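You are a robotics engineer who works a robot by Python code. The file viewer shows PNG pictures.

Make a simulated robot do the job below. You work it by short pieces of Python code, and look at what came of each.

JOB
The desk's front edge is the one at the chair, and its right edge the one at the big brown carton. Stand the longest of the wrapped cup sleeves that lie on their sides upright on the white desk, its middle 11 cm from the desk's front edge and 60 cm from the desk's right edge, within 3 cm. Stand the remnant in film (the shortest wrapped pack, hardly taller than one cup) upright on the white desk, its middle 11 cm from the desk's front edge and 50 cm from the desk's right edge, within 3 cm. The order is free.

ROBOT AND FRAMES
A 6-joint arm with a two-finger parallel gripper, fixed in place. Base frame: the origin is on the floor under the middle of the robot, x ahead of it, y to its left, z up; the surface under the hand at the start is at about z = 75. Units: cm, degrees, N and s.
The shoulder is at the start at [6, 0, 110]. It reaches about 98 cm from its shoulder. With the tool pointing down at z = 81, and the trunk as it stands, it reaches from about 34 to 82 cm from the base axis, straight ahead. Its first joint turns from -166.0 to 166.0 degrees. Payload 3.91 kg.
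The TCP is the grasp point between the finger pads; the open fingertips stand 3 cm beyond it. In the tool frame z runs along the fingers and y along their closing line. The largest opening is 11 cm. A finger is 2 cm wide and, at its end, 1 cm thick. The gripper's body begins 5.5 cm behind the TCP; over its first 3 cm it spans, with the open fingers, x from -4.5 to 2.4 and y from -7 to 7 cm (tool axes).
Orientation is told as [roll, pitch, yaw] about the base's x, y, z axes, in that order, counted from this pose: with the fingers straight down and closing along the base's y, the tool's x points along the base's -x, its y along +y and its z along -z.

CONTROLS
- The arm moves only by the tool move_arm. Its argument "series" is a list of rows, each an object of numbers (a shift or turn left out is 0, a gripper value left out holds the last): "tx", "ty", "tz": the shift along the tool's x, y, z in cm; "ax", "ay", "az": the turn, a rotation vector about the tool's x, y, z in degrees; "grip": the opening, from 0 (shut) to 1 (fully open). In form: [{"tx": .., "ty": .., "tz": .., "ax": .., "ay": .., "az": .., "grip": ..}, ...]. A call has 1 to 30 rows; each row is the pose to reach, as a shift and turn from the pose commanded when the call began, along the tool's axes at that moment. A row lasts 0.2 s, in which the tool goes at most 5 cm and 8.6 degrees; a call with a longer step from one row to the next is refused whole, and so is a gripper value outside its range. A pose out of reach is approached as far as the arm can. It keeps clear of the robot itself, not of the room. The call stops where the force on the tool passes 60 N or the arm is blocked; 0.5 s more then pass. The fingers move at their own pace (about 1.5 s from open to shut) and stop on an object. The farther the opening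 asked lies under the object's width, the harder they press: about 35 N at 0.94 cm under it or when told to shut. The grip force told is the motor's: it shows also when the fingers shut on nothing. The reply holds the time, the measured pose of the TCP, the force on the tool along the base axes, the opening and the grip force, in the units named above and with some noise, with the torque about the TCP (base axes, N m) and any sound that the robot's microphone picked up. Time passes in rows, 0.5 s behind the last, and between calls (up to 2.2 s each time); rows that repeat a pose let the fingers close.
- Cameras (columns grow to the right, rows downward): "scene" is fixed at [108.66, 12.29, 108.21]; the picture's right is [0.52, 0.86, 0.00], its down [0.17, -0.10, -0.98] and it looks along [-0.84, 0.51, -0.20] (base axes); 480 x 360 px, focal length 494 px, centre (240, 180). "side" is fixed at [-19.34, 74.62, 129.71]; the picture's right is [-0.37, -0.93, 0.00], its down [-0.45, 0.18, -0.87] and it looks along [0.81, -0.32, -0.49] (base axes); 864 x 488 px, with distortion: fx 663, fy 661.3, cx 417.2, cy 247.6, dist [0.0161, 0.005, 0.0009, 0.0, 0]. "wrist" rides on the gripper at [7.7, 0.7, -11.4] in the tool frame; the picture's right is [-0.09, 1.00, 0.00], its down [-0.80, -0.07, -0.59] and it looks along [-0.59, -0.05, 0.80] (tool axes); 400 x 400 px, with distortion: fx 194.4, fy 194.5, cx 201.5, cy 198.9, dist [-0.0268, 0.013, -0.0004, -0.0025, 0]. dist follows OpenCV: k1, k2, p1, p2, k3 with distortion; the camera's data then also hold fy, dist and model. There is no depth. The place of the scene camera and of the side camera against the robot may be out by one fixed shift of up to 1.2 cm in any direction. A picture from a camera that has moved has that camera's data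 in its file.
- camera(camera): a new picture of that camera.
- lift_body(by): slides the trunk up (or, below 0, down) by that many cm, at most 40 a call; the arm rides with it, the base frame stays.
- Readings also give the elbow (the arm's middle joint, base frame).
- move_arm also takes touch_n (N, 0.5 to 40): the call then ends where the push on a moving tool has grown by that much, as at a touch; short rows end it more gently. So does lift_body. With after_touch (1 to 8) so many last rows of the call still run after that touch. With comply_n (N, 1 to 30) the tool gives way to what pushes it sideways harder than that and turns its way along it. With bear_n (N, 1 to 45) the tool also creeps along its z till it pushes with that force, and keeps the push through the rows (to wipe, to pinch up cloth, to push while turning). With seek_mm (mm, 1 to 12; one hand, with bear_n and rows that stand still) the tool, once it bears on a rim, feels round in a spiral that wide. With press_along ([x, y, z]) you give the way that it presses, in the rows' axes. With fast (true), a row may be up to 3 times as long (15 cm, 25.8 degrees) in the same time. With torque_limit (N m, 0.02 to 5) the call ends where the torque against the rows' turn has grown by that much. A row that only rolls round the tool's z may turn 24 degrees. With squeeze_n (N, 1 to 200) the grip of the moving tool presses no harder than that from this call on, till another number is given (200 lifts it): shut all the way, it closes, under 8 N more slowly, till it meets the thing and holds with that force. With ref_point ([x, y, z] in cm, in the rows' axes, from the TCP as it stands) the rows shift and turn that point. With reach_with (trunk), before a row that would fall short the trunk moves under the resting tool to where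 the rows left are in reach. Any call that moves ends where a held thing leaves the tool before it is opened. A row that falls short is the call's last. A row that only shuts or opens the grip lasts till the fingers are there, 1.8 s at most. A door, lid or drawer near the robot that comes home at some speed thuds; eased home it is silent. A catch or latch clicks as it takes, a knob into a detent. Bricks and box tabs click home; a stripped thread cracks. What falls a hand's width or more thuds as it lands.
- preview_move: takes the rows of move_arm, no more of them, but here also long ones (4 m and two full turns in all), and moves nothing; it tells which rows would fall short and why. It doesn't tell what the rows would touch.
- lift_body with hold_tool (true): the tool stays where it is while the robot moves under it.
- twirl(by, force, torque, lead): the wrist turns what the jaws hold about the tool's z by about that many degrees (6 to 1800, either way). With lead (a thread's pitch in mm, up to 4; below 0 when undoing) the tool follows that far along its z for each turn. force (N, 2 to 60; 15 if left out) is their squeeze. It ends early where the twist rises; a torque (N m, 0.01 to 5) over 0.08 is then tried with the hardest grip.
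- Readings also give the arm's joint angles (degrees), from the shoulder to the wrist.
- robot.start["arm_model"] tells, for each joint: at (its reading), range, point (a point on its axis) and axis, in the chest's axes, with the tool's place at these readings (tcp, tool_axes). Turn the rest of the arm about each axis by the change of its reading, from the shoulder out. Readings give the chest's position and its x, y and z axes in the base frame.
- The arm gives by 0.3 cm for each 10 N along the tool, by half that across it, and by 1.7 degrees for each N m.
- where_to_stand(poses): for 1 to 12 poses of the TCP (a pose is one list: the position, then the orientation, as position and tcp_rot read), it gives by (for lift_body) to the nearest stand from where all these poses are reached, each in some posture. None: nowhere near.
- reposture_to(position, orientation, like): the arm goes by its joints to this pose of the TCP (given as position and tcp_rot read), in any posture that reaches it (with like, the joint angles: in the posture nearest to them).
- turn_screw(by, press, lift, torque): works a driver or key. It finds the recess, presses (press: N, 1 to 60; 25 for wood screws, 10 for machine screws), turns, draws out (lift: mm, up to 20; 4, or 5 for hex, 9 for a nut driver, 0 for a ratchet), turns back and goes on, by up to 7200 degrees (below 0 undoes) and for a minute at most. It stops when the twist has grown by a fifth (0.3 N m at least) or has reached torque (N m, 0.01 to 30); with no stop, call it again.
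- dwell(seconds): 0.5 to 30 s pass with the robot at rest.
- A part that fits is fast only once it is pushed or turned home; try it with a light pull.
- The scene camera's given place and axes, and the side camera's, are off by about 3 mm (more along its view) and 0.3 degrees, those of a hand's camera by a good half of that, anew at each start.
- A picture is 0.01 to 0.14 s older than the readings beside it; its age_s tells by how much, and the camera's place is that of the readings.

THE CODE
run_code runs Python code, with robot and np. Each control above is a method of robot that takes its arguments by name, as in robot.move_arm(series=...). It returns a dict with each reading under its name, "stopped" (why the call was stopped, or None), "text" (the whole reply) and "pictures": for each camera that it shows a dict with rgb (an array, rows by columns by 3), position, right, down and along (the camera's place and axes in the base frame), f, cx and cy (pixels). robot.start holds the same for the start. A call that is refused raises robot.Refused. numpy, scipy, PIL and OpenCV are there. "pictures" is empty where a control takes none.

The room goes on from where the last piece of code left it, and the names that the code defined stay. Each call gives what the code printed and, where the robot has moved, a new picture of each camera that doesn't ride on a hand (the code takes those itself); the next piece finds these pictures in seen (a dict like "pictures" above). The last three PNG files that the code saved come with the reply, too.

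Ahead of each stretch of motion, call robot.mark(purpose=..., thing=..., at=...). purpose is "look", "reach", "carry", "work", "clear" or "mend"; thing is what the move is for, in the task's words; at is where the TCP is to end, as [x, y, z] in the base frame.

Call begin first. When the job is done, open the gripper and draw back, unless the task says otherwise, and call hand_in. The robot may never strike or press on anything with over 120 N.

Request:
begin()

```text
The code runs in /workdir/runs/start0.
time_s: 0.0
position: [35.43, 46.54, 100.5]
tcp_rot: [0.0, 0.0, 0.0]
force: [0.6, -0.2, 0.1]
torque: [0.0, -0.03, 0.01]
finger_gap: 11.01
grip_force: 0.1
joint angles: [-57.7, 31.9, 0.0, 98.1, 0.0, 50.0, 57.7]
elbow: [18.95, 20.69, 142.08]
trunk travel left (down, up): [-52.5, 8.5]
chest position: [0.04, 0.08, 110.02]
chest axes: [[1.0, -0.0001, -0.0001], [0.0001, 1.0, -0.0001], [0.0001, 0.0001, 1.0]]
at 0 s; pictures: scene, side
```

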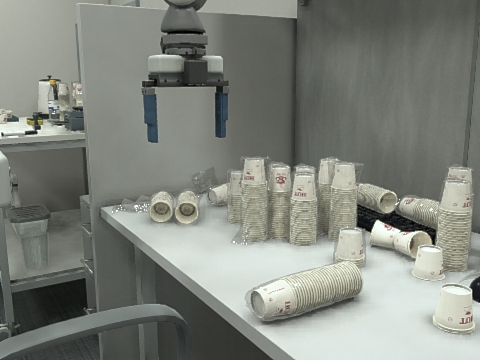

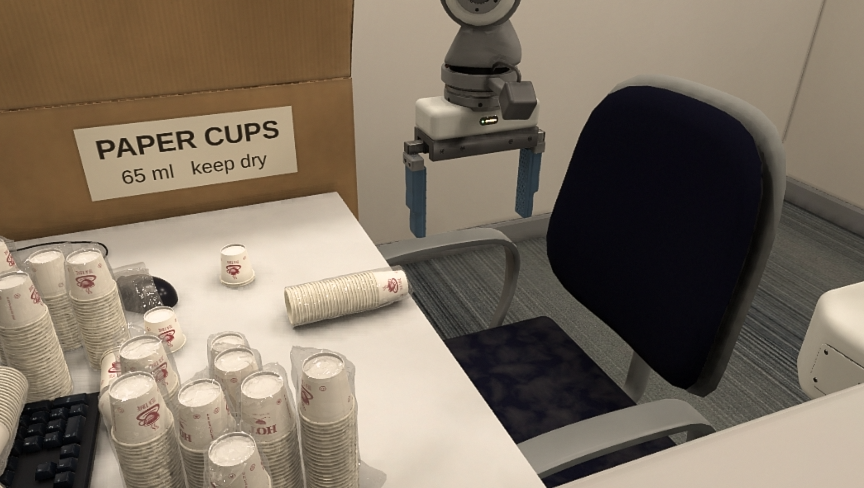

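```python
from PIL import Image
import cv2
print(robot.start.keys())
print(robot.start['arm_model'])
P={}
for c in ['scene','side','wrist']:
    r=robot.camera(camera=c)
    p=r['pictures'][c]; P[c]=p
    print(c,{k:v for k,v in p.items() if k!='rgb'})
    im=Image.fromarray(p['rgb']); s=3 if c!='side' else 2
    im.resize((im.width*s,im.height*s),Image.LANCZOS).save(f'{c}0.png')
```

```text
dict_keys(['stopped', 'text', 'time_s', 'position', 'tcp_rot', 'force', 'torque', 'finger_gap', 'grip_force', 'joint angles', 'elbow', 'trunk travel left (down, up)', 'chest position', 'chest axes', 'pictures', 'arm_model'])
{'at': [-57.68, 31.86, 0.0, 98.14, 0.0, 49.99, 57.68], 'range': [[-164.0, 164.0], [-84.0, 118.0], [0.0, 0.0], [2.0, 147.0], [-164.0, 164.0], [-115.0, 115.0], [-172.0, 172.0]], 'point': [[5.99, -0.01, -15.98], [5.99, -0.01, 0.02], [9.38, 5.34, 10.21], [19.0, 20.55, 32.0], [25.14, 30.26, 27.28], [35.45, 46.55, 11.11], [35.45, 46.55, 4.11]], 'axis': [[0.0001, 0.0001, -1.0], [-0.8451, 0.5346, 0.0], [0.0, 0.0, 0.0], [-0.8451, 0.5346, 0.0], [0.4096, 0.6473, -0.6428], [-0.8451, 0.5346, -0.0001], [0.0001, 0.0001, -1.0]], 'slides': [False, False, False, False, False, False, False], 'tcp': [35.45, 46.55, -9.39], 'tool_axes': [[-1.0, 0.0, -0.0001], [0.0, 1.0, 0.0001], [0.0001, 0.0001, -1.0]]}
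scene {'position': array([108.66,  12.29, 108.21]), 'right': array([0.5167, 0.8561, 0.    ]), 'down': array([ 0.1684, -0.1016, -0.9805]), 'along': array([-0.8394,  0.5066, -0.1967]), 'f': 494.5, 'cx': 240.0, 'cy': 180.0, 'age_s': 0.067}
side {'position': array([-19.34,  74.62, 129.71]), 'right': array([-0.3705, -0.9288,  0.    ]), 'down': array([-0.4508,  0.1799, -0.8743]), 'along': array([ 0.8121, -0.3239, -0.4854]), 'f': 663.0, 'cx': 417.2, 'cy': 247.6, 'fy': 661.3, 'dist': array([0.0161, 0.005 , 0.0009, 0.    , 0.    ]), 'model': 'radial', 'age_s': 0.093}
wrist {'position': array([ 27.74,  47.18, 111.92]), 'right': array([ 8.720e-02,  9.962e-01, -5.000e-04]), 'down': array([ 0.8016, -0.0698,  0.5939]), 'along': array([ 0.5915, -0.0521, -0.8046]), 'f': 194.4, 'cx': 201.5, 'cy': 198.9, 'fy': 194.5, 'dist': array([-0.0268,  0.013 , -0.0004, -0.0025,  0.    ]), 'model': 'radial', 'age_s': 0.036}
at 0 s; pictures: scene0.png, side0.png, wrist0.png
```

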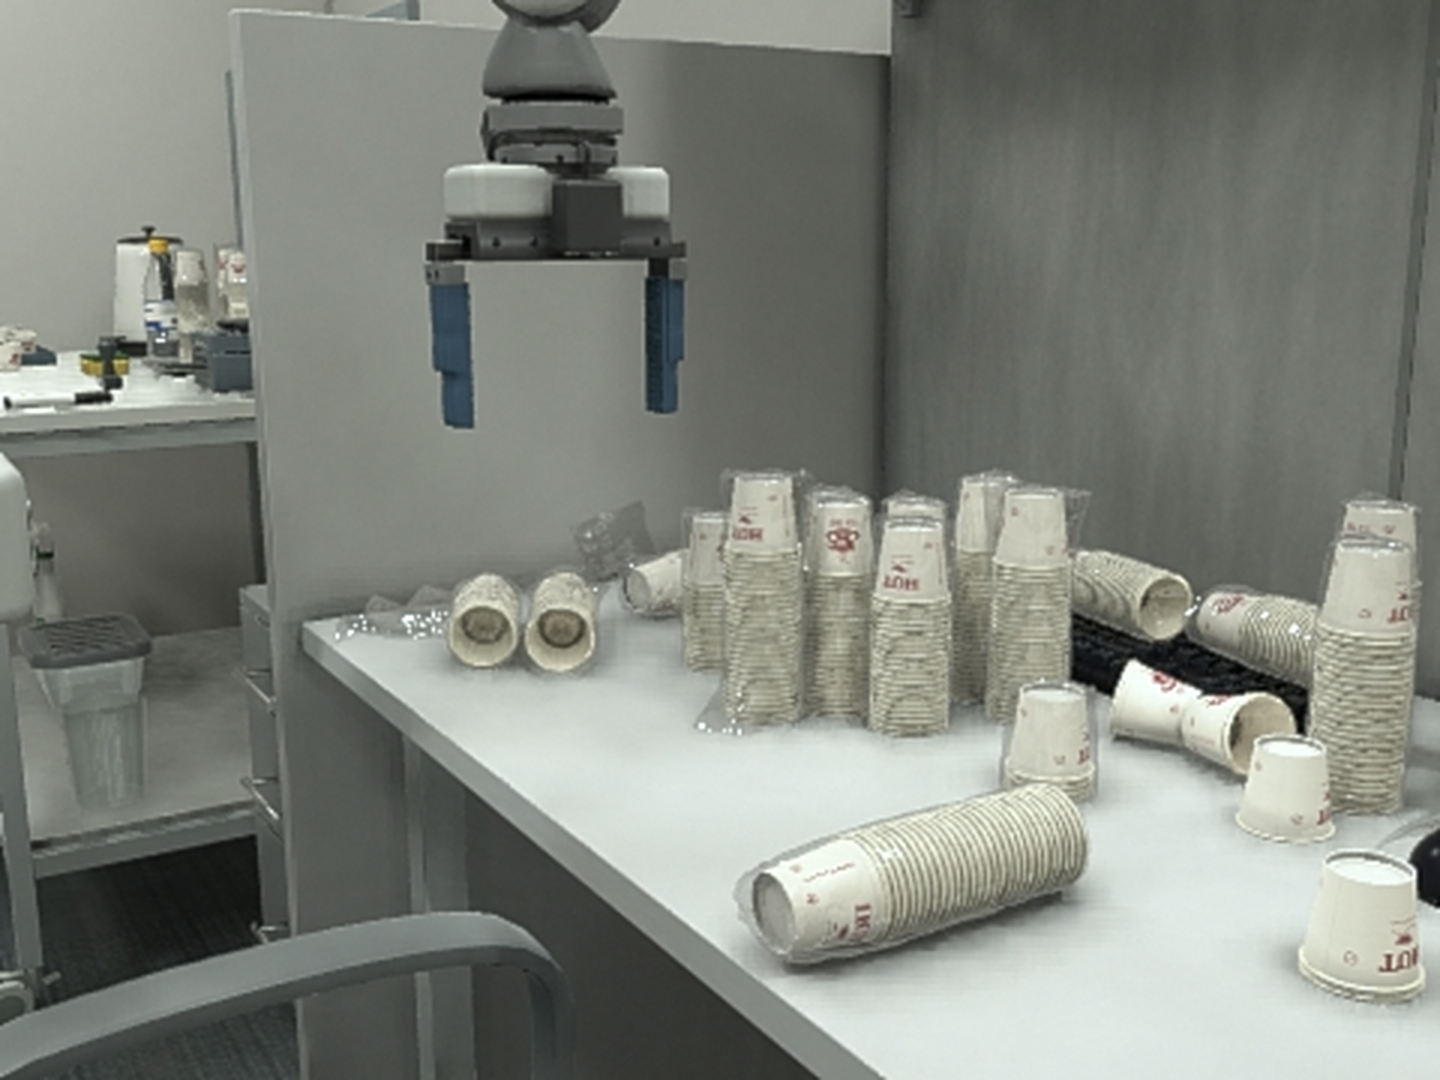

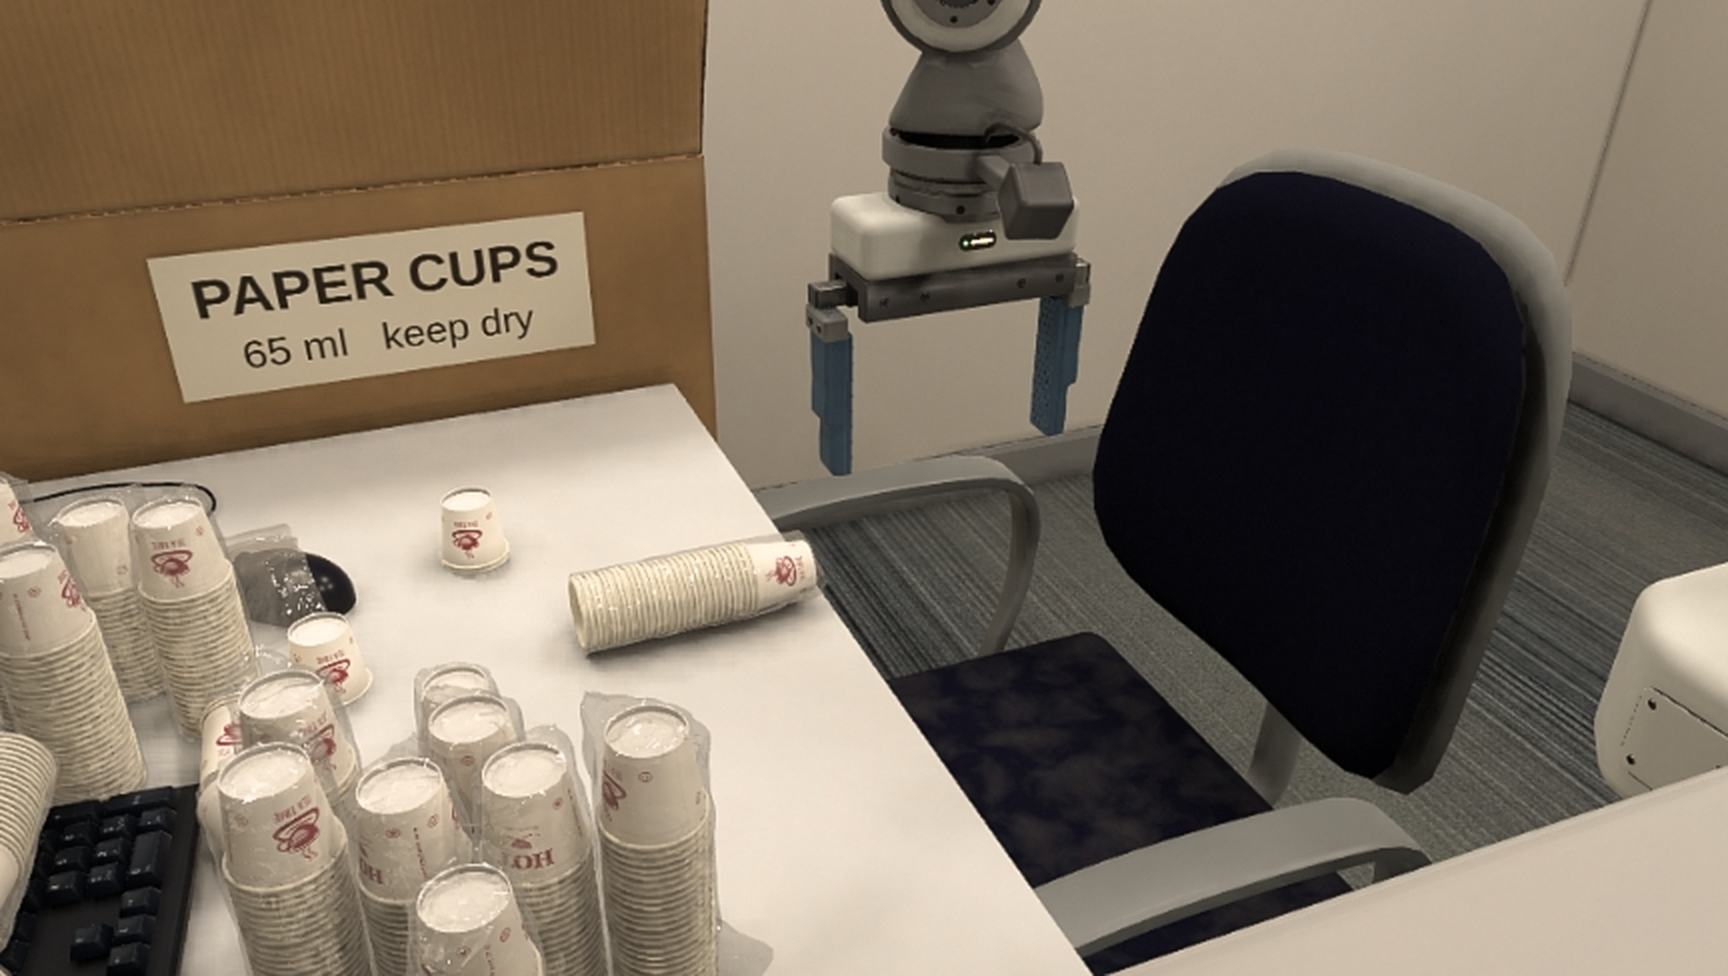

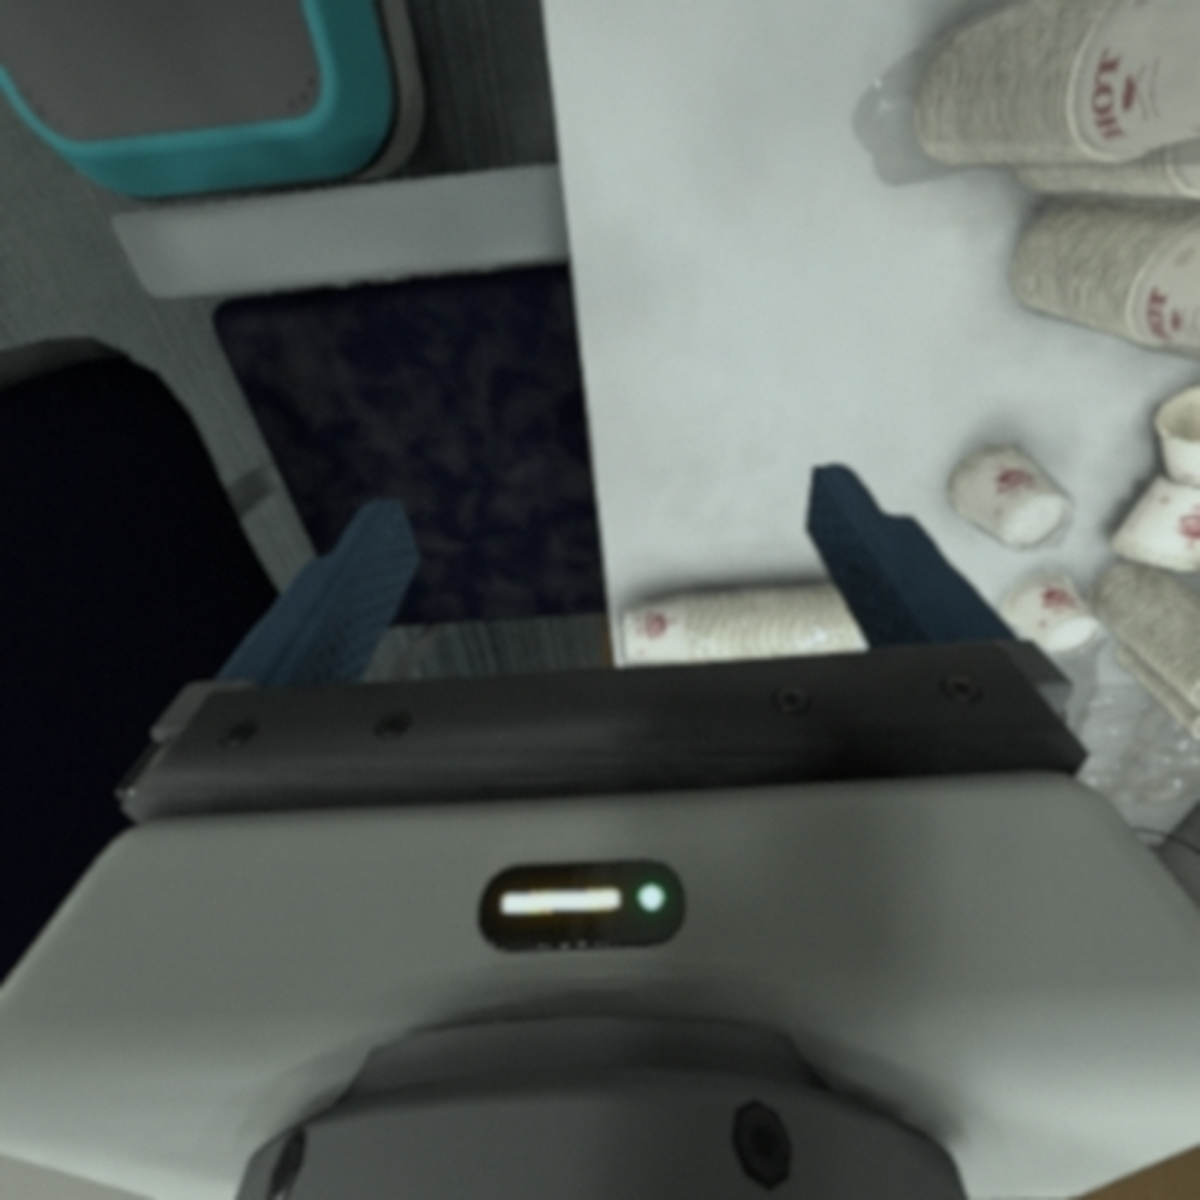

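```python
def KD(p):
    K=np.array([[p['f'],0,p['cx']],[0,p.get('fy',p['f']),p['cy']],[0,0,1.]])
    D=np.array(p.get('dist',np.zeros(5)),float)
    return K,D
def Rc(p): return np.array([p['right'],p['down'],p['along']],float)
def ray(p,u,v):
    K,D=KD(p)
    n=cv2.undistortPoints(np.array([[[u,v]]],float),K,D)[0,0]
    d=Rc(p).T@np.array([n[0],n[1],1.]); return np.array(p['position'],float),d/np.linalg.norm(d)
def onz(p,u,v,z):
    o,d=ray(p,u,v); return o+d*(z-o[2])/d[2]
def proj(p,X):
    X=np.atleast_2d(np.array(X,float)); K,D=KD(p)
    c=(Rc(p)@(X-p['position']).T).T
    uv,_=cv2.projectPoints(c,np.zeros(3),np.zeros(3),K,D)
    return uv[:,0,:]
def tri(*obs):
    A=np.zeros((3,3));b=np.zeros(3)
    for p,u,v in obs:
        o,d=ray(p,u,v);M=np.eye(3)-np.outer(d,d);A+=M;b+=M@o
    X=np.linalg.solve(A,b)
    return X,[np.round(proj(p,X)[0]-[u,v],1) for p,u,v in obs]
def crop(p,x0,y0,x1,y1,s,name,grid=10,marks=None):
    img=p['rgb'] if isinstance(p,dict) else p
    im=cv2.resize(np.ascontiguousarray(img[y0:y1,x0:x1]),None,fx=s,fy=s,interpolation=cv2.INTER_CUBIC)
    if grid:
        for x in range((x0//grid+1)*grid,x1,grid):
            X=int((x-x0+.5)*s); cv2.line(im,(X,0),(X,8),(255,255,0),1); 
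            if x%(2*grid)==0: cv2.putText(im,str(x),(X-12,20),0,.4,(255,255,0),1)
        for y in range((y0//grid+1)*grid,y1,grid):
            Y=int((y-y0+.5)*s); cv2.line(im,(0,Y),(8,Y),(255,255,0),1); 
            if y%(2*grid)==0: cv2.putText(im,str(y),(10,Y+4),0,.4,(255,255,0),1)
    if marks is not None:
        for u,v in marks:
            cv2.circle(im,(int((u-x0+.5)*s),int((v-y0+.5)*s)),2,(0,255,0),-1)
    Image.fromarray(im).save(name)
np.set_printoptions(precision=2,suppress=True)
# average several frames for less noise
def avg(c,n=8):
    ps=[robot.camera(camera=c)['pictures'][c] for _ in range(n)]
    p=dict(ps[-1]); p['rgb']=np.mean([q['rgb'].astype(float) for q in ps],0).round().astype(np.uint8); return p
S0=avg('scene');D0=avg('side');W0=avg('wrist')
for z in (74,75,76):
    print(z)
    print(' side corner',onz(D0,337.5,192,z),'front',onz(D0,545,487,z),onz(D0,445,340,z),'right',onz(D0,15,241,z))
    print(' scene front',onz(S0,101,207.5,z),onz(S0,294,359,z))
    print(' wrist front',onz(W0,181,0,z),onz(W0,203,210,z))
crop(S0,90,140,300,260,7,'a.png')
crop(S0,300,140,480,340,7,'b.png')
```

```text
74
 side corner [101.65  43.86  74.  ] front [20.9  44.18 74.  ] [47.94 43.65 74.  ] right [102.27 101.99  74.  ]
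 scene front [-24.14  47.74  74.  ] [63.88 47.22 74.  ]
 wrist front [21.13 44.95 74.  ] [59.13 44.8  74.  ]
75
 side corner [99.48 44.42 75.  ] front [20.18 44.73 75.  ] [46.73 44.21 75.  ] right [100.09 101.5   75.  ]
 scene front [-20.26  46.7   75.  ] [65.19 46.2  75.  ]
 wrist front [21.31 45.01 75.  ] [58.3  44.86 75.  ]
76
 side corner [97.31 44.97 76.  ] front [19.46 45.28 76.  ] [45.52 44.76 76.  ] right [ 97.9  101.01  76.  ]
 scene front [-16.38  45.66  76.  ] [66.5  45.18 76.  ]
 wrist front [21.48 45.07 76.  ] [57.47 44.92 76.  ]
at 0 s; pictures: a.png, b.png
```

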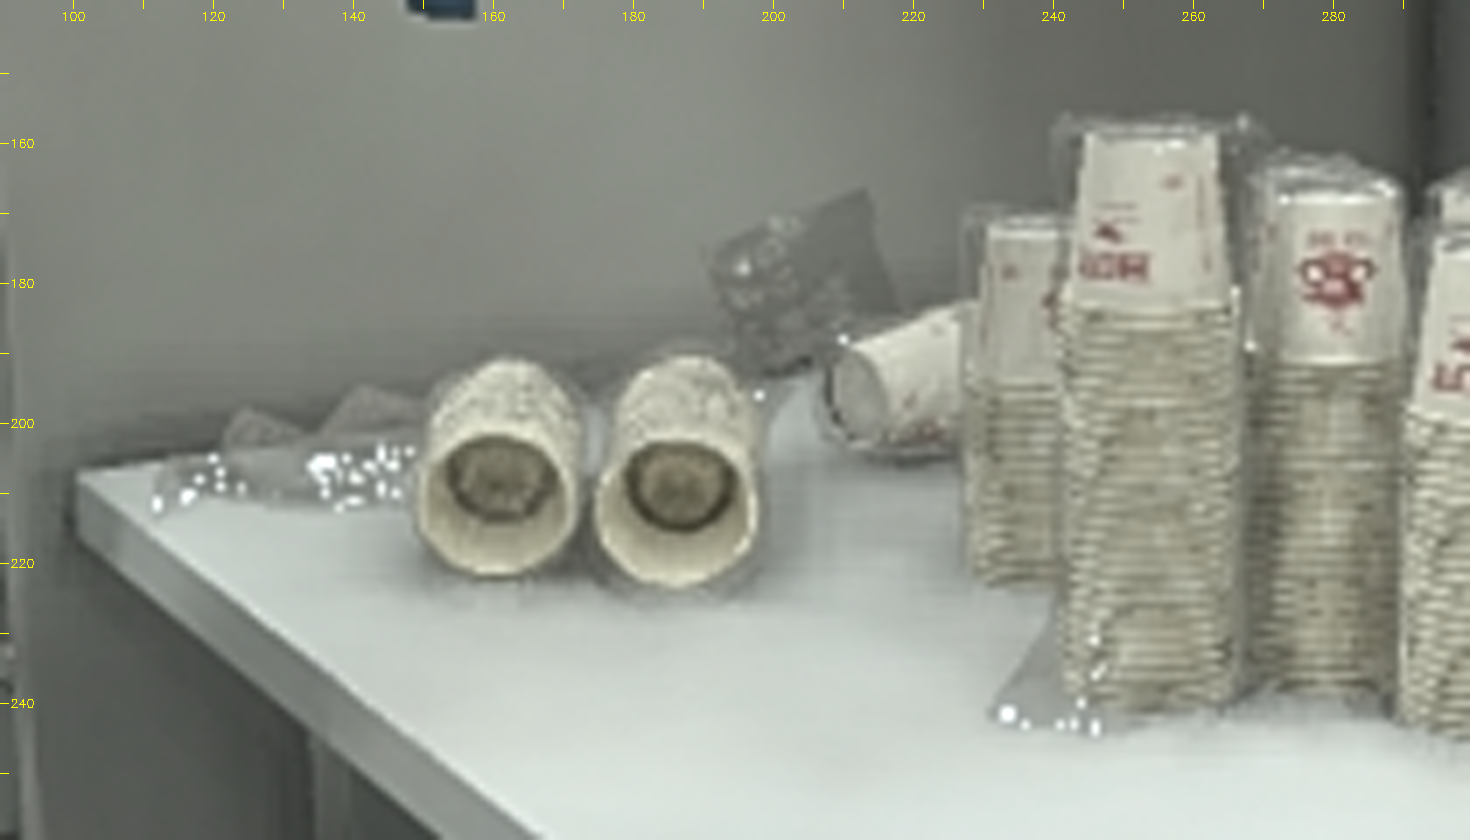

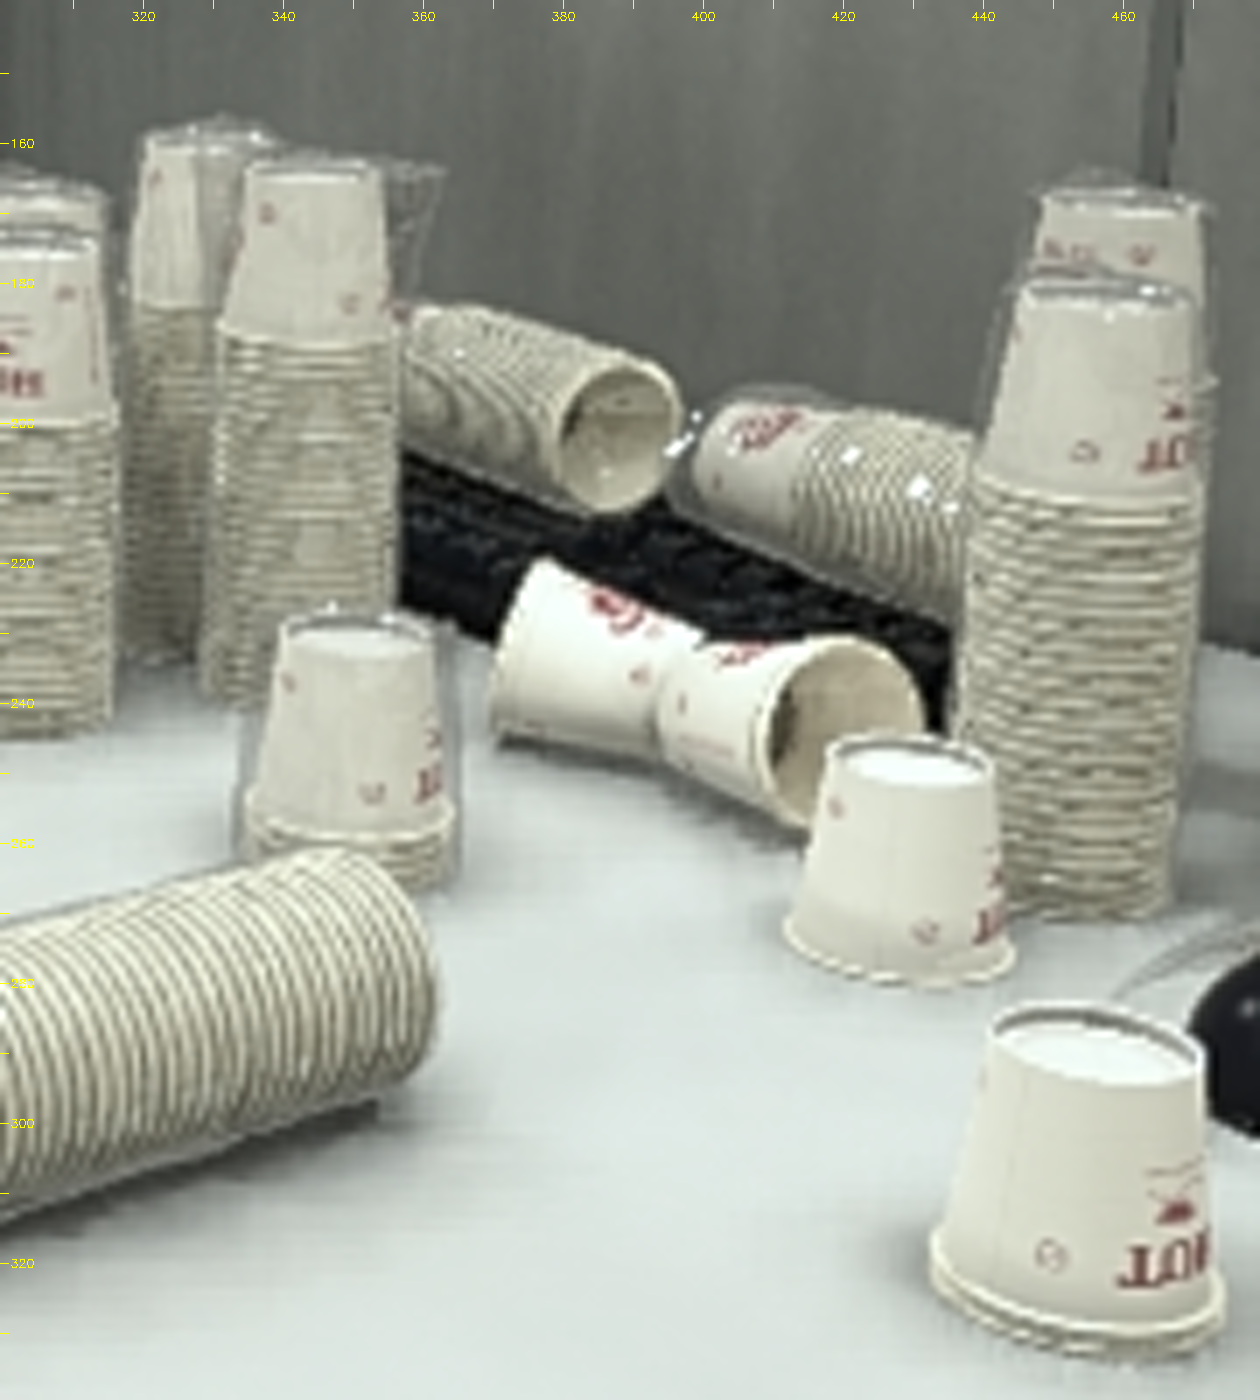

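```python
T=np.array([35.43,46.54,100.5])
tips=[T+[dx,s*dy,-3] for s in(-1,1) for dy in (5.5,6.5) for dx in(-1,1)]
crop(S0,130,70,245,155,12,'a.png',marks=proj(S0,tips))
crop(D0,390,130,560,250,8,'b.png',marks=proj(D0,tips))
crop(W0,60,120,340,240,5,'c.png',marks=proj(W0,tips))
print(proj(S0,tips),proj(D0,tips),proj(W0,tips))
```

```text
[[153.96 149.19]
 [158.7  150.68]
 [148.01 149.64]
 [152.66 151.14]
 [214.71 144.69]
 [220.36 145.98]
 [219.84 144.31]
 [225.56 145.59]] [[523.69 227.64]
 [514.43 219.78]
 [531.94 226.04]
 [522.54 218.26]
 [427.66 246.21]
 [420.21 237.5 ]
 [418.42 247.99]
 [411.15 239.21]] [[133.9  164.99]
 [140.54 185.57]
 [122.02 165.97]
 [129.44 186.41]
 [269.99 154.16]
 [267.21 176.15]
 [282.7  153.19]
 [279.02 175.28]]
at 0 s; pictures: a.png, b.png, c.png
```

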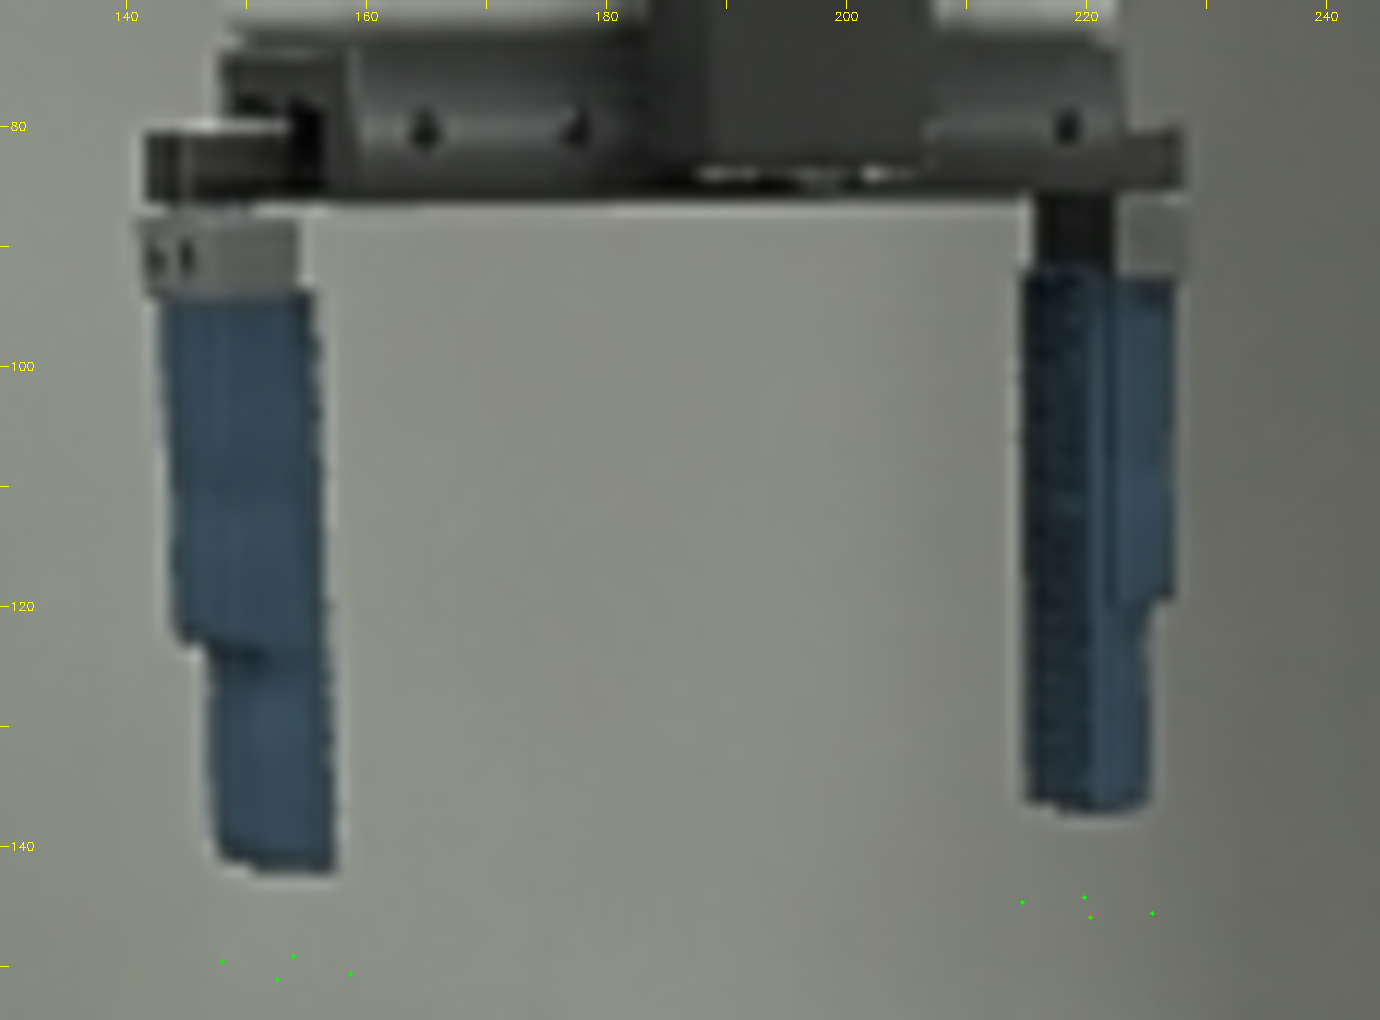

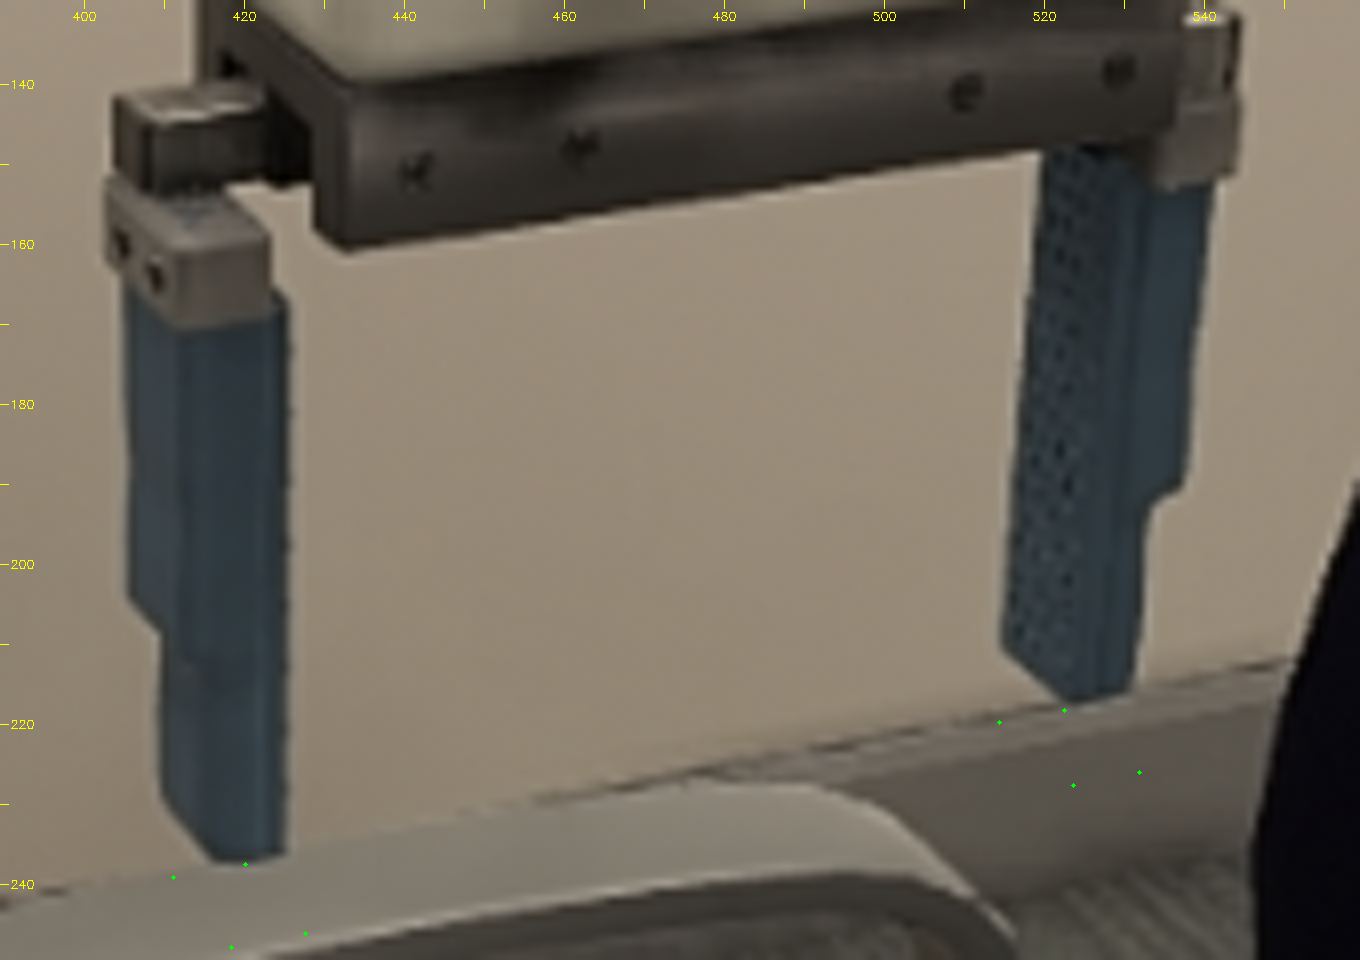

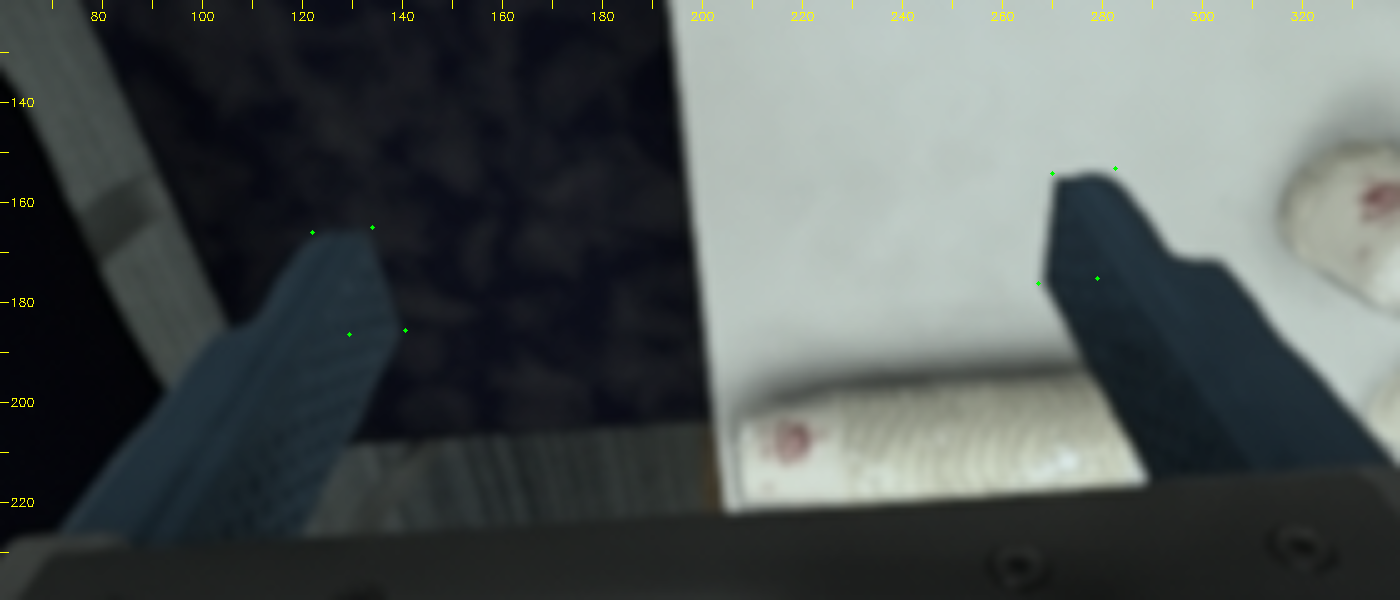

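```python
from scipy.optimize import least_squares
from scipy.spatial.transform import Rotation as Rot
def adj(p,sh,rv=(0,0,0)):
    q=dict(p); q['position']=np.array(p['position'])+sh
    R=Rot.from_rotvec(np.radians(rv)).as_matrix()
    for k in('right','down','along'): q[k]=R@np.array(p[k])
    return q
obs=[(S0,T+[1,-5.5,-3],(157.6,142.2)),(S0,T+[-1,5.5,-3],(214.9,136.3)),(S0,T+[1,5.5,-3],(220.3,137.3)),
     (D0,T+[-1,-5.5,-3],(523.3,217.6)),(D0,T+[1,-5.5,-3],(514.6,210.5)),(D0,T+[-1,5.5,-3],(425.3,236.3))]
f=lambda s:np.concatenate([proj(adj(p,s),X)[0]-uv for p,X,uv in obs])
r=least_squares(f,np.zeros(3)); print(r.x,r.fun)
SH=r.x
S=adj(S0,SH);D=adj(D0,SH)
crop(D0,190,220,430,400,6,'a.png')
crop(S0,230,220,380,335,9,'b.png')
crop(D0,0,220,220,488,5,'c.png')
```

```text
[ 0.33 -0.28 -1.35] [ 1.72 -0.46  0.28  0.22  0.53  0.35  0.6   0.32 -0.1  -0.32  1.1  -0.05]
at 0 s; pictures: a.png, b.png, c.png
```

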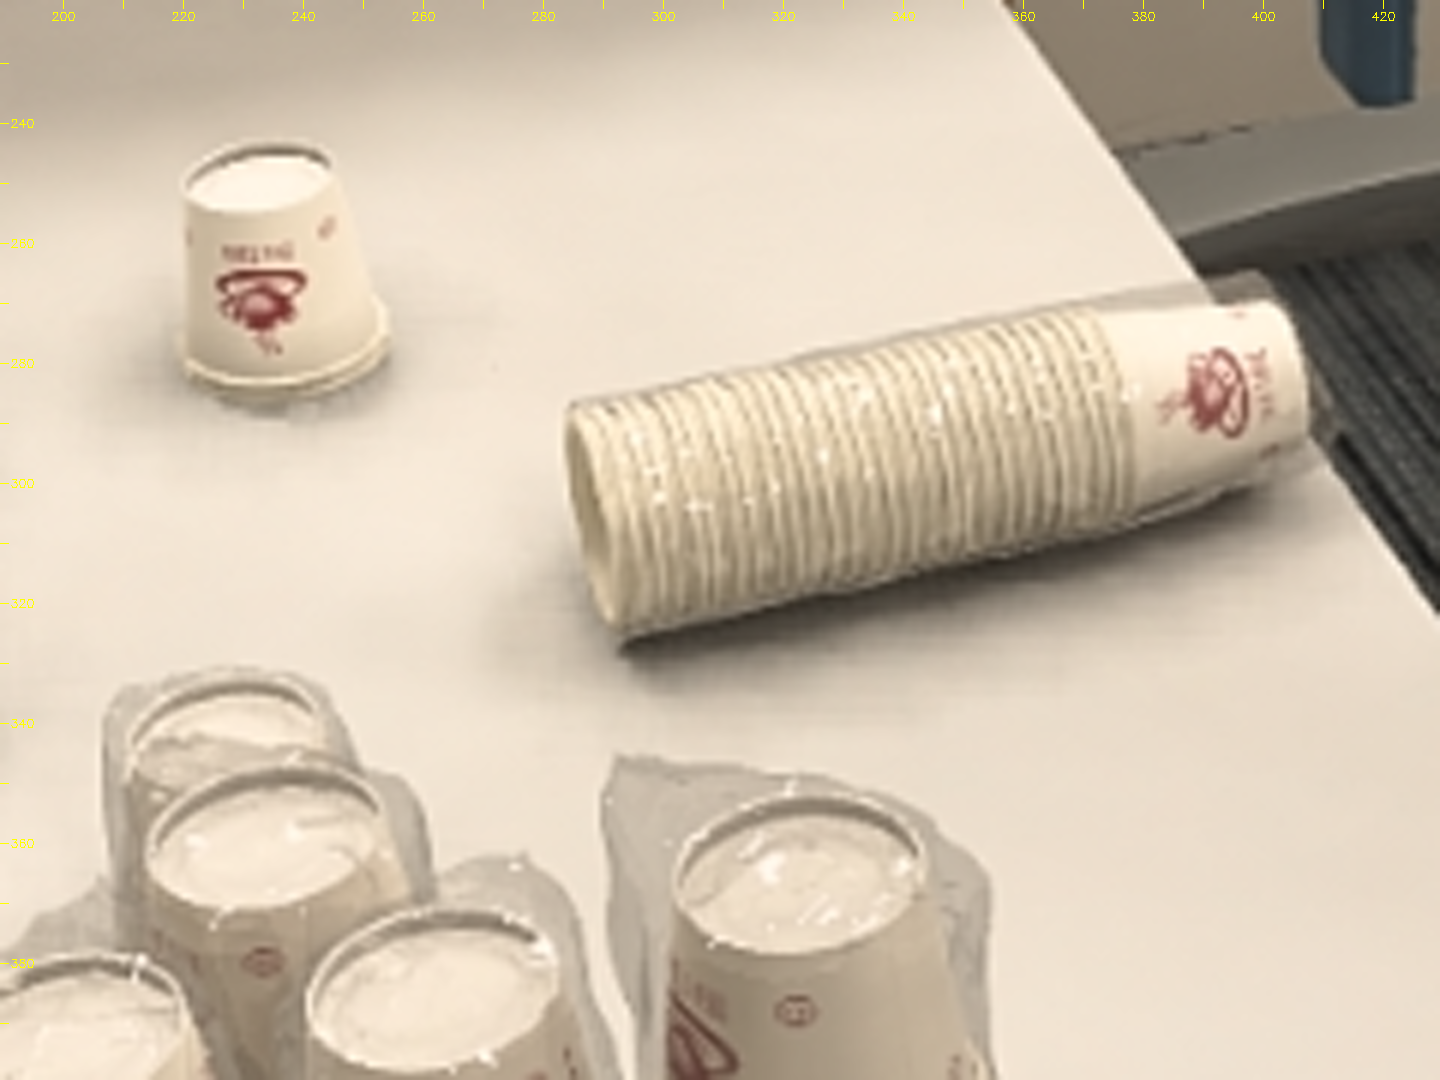

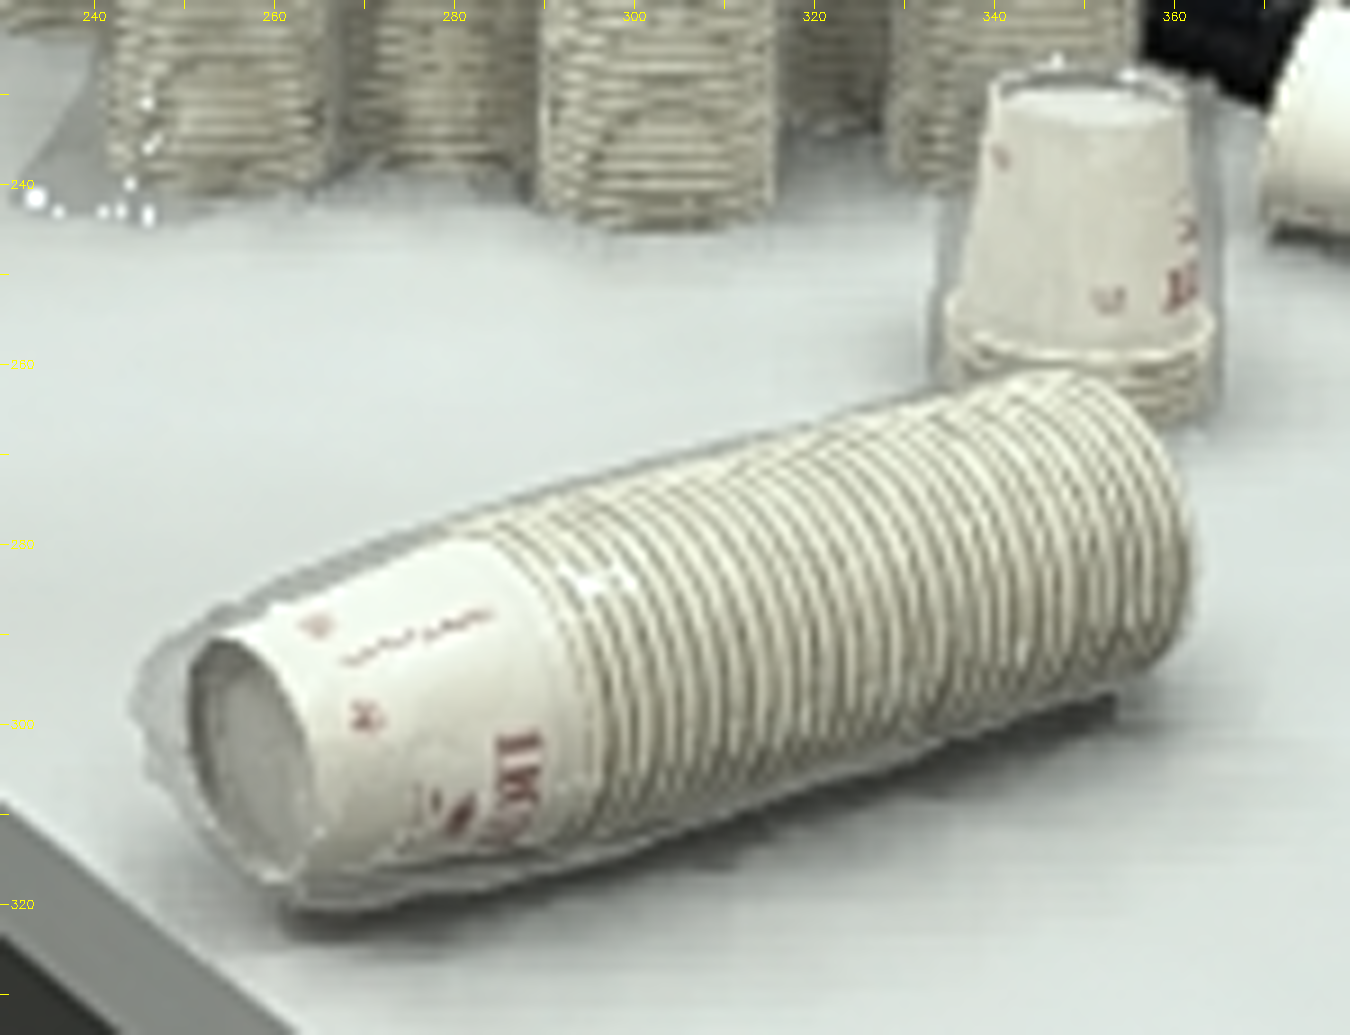

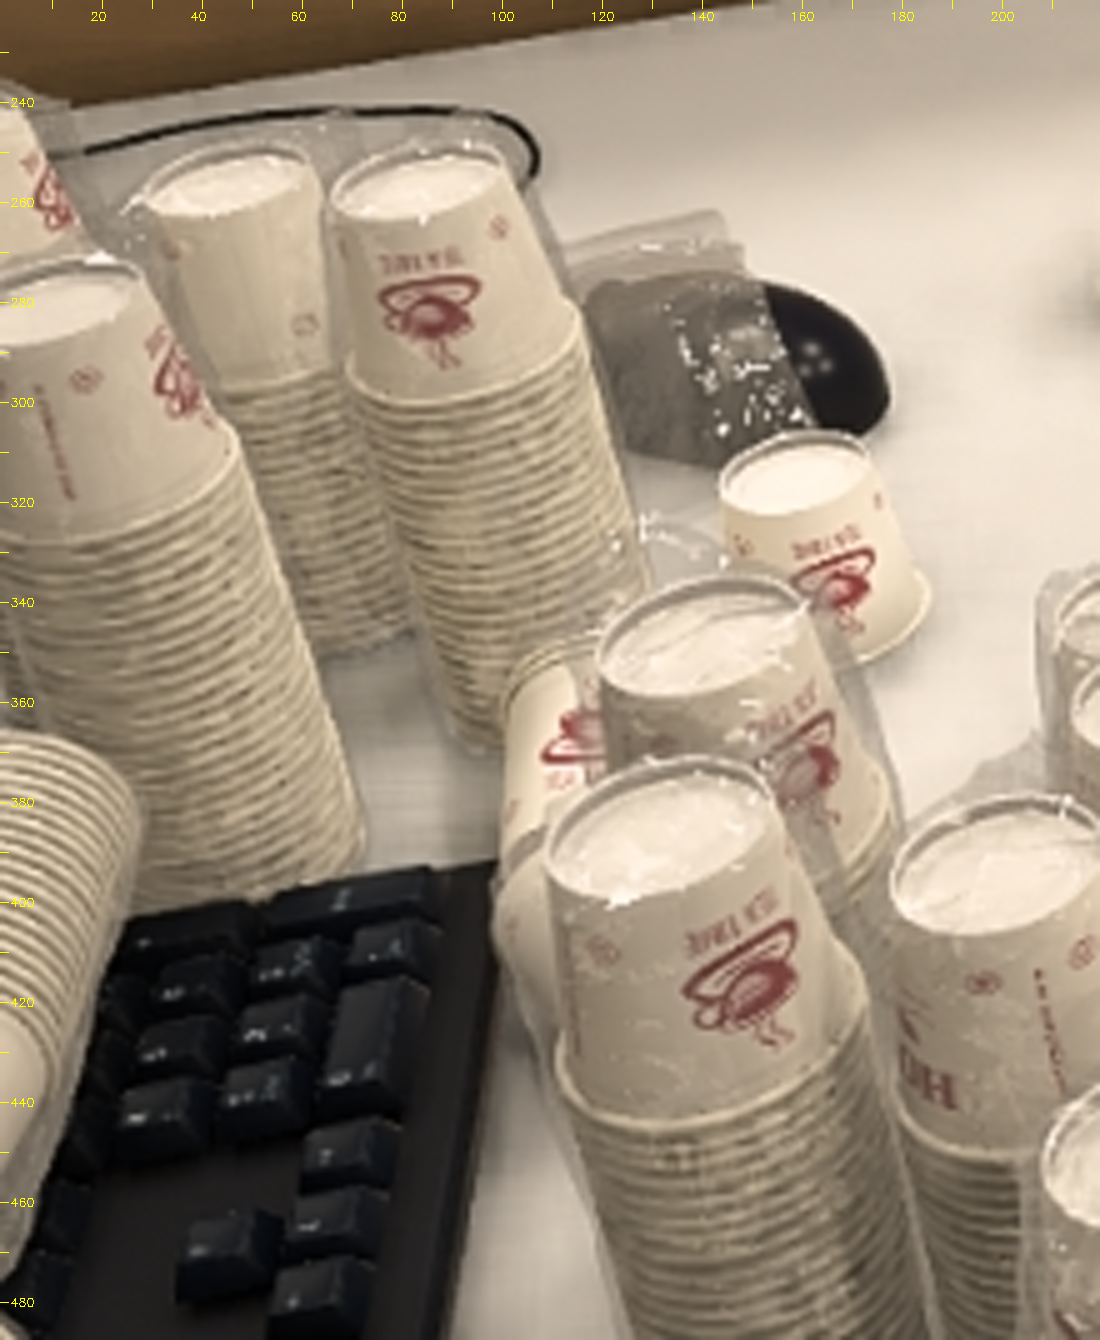

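```python
print('cup1 top',tri((S,456.3,288.7),(D,232.3,249)))
print('cup2 top',tri((S,429.5,248),(D,158.5,314)), tri((S,429.5,248),(D,158.5,314),(W0,357,210)))
print('rem top',tri((S,350.5,230.5),(D,227.5,341)),tri((S,350.5,230.5),(D,227.5,341),(W0,343.5,172)))
print('A narrow',tri((S,257.8,303.8),(D,403,282.5)))
print('A wide',tri((S,350,278),(D,288.3,305.5)))
for z in (74.5,75,75.5):
    print(z,' side corner',onz(D,337.5,192,z),'front',onz(D,545,487,z),onz(D,445,340,z),'right',onz(D,15,241,z))
    print(' scene front',onz(S,101,207.5,z),onz(S,294,359,z))
# other lying sleeves
for nm,uv in dict(Bnear=(160.7,211.3),Cnear=(186.3,212.6),Dnarrow=(212.3,195.5)).items(): print(nm,onz(S,*uv,77.6))
print('B far top',onz(S,162,191,80.1),onz(S,162,191,79.5),'C far top',onz(S,188,190.5,80.1),onz(S,188,190.5,79.5))
crop(W0,190,0,400,230,6,'a.png')
crop(S0,140,175,240,235,14,'b.png')
```

```text
cup1 top (array([71.52, 67.89, 80.08]), [array([ 0.3, -0.2]), array([0.2, 0.2])])
cup2 top (array([58.42, 79.08, 79.72]), [array([-0.2,  0.2]), array([-0.3, -0.2])]) (array([58.09, 79.19, 79.58]), [array([-1.5,  0.4]), array([-0.9,  2.3]), array([0.3, 1.9])])
rem top (array([47.5 , 71.78, 81.02]), [array([-0.2,  0.2]), array([-0.3, -0.2])]) (array([47.17, 71.83, 80.91]), [array([-1.3,  0.2]), array([-0.3,  2.3]), array([0.8, 2. ])])
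A narrow (array([57.21, 46.1 , 77.45]), [array([ 0.3, -0. ]), array([0.3, 0.1])])
A wide (array([57.24, 62.76, 77.59]), [array([ 0.3, -0.1]), array([0.3, 0.2])])
74.5  side corner [97.95 44.61 74.5 ] front [19.89 44.91 74.5 ] [46.03 44.4  74.5 ] right [ 98.55 100.8   74.5 ]
 scene front [-16.63  45.54  74.5 ] [66.63 45.05 74.5 ]
75  side corner [96.87 44.88 75.  ] front [19.53 45.19 75.  ] [45.42 44.68 75.  ] right [ 97.46 100.55  75.  ]
 scene front [-14.69  45.02  75.  ] [67.29 44.54 75.  ]
75.5  side corner [95.78 45.16 75.5 ] front [19.17 45.46 75.5 ] [44.82 44.95 75.5 ] right [ 96.37 100.31  75.5 ]
 scene front [-12.75  44.5   75.5 ] [67.94 44.03 75.5 ]
Bnear [ 5.91 53.04 77.6 ]
Cnear [ 9.97 57.57 77.6 ]
Dnarrow [-2.04 70.6  77.6 ]
B far top [-3.32 57.23 80.1 ] [-5.84 58.25 79.5 ] C far top [-0.52 62.99 80.1 ] [-2.97 64.13 79.5 ]
at 0 s; pictures: a.png, b.png
```

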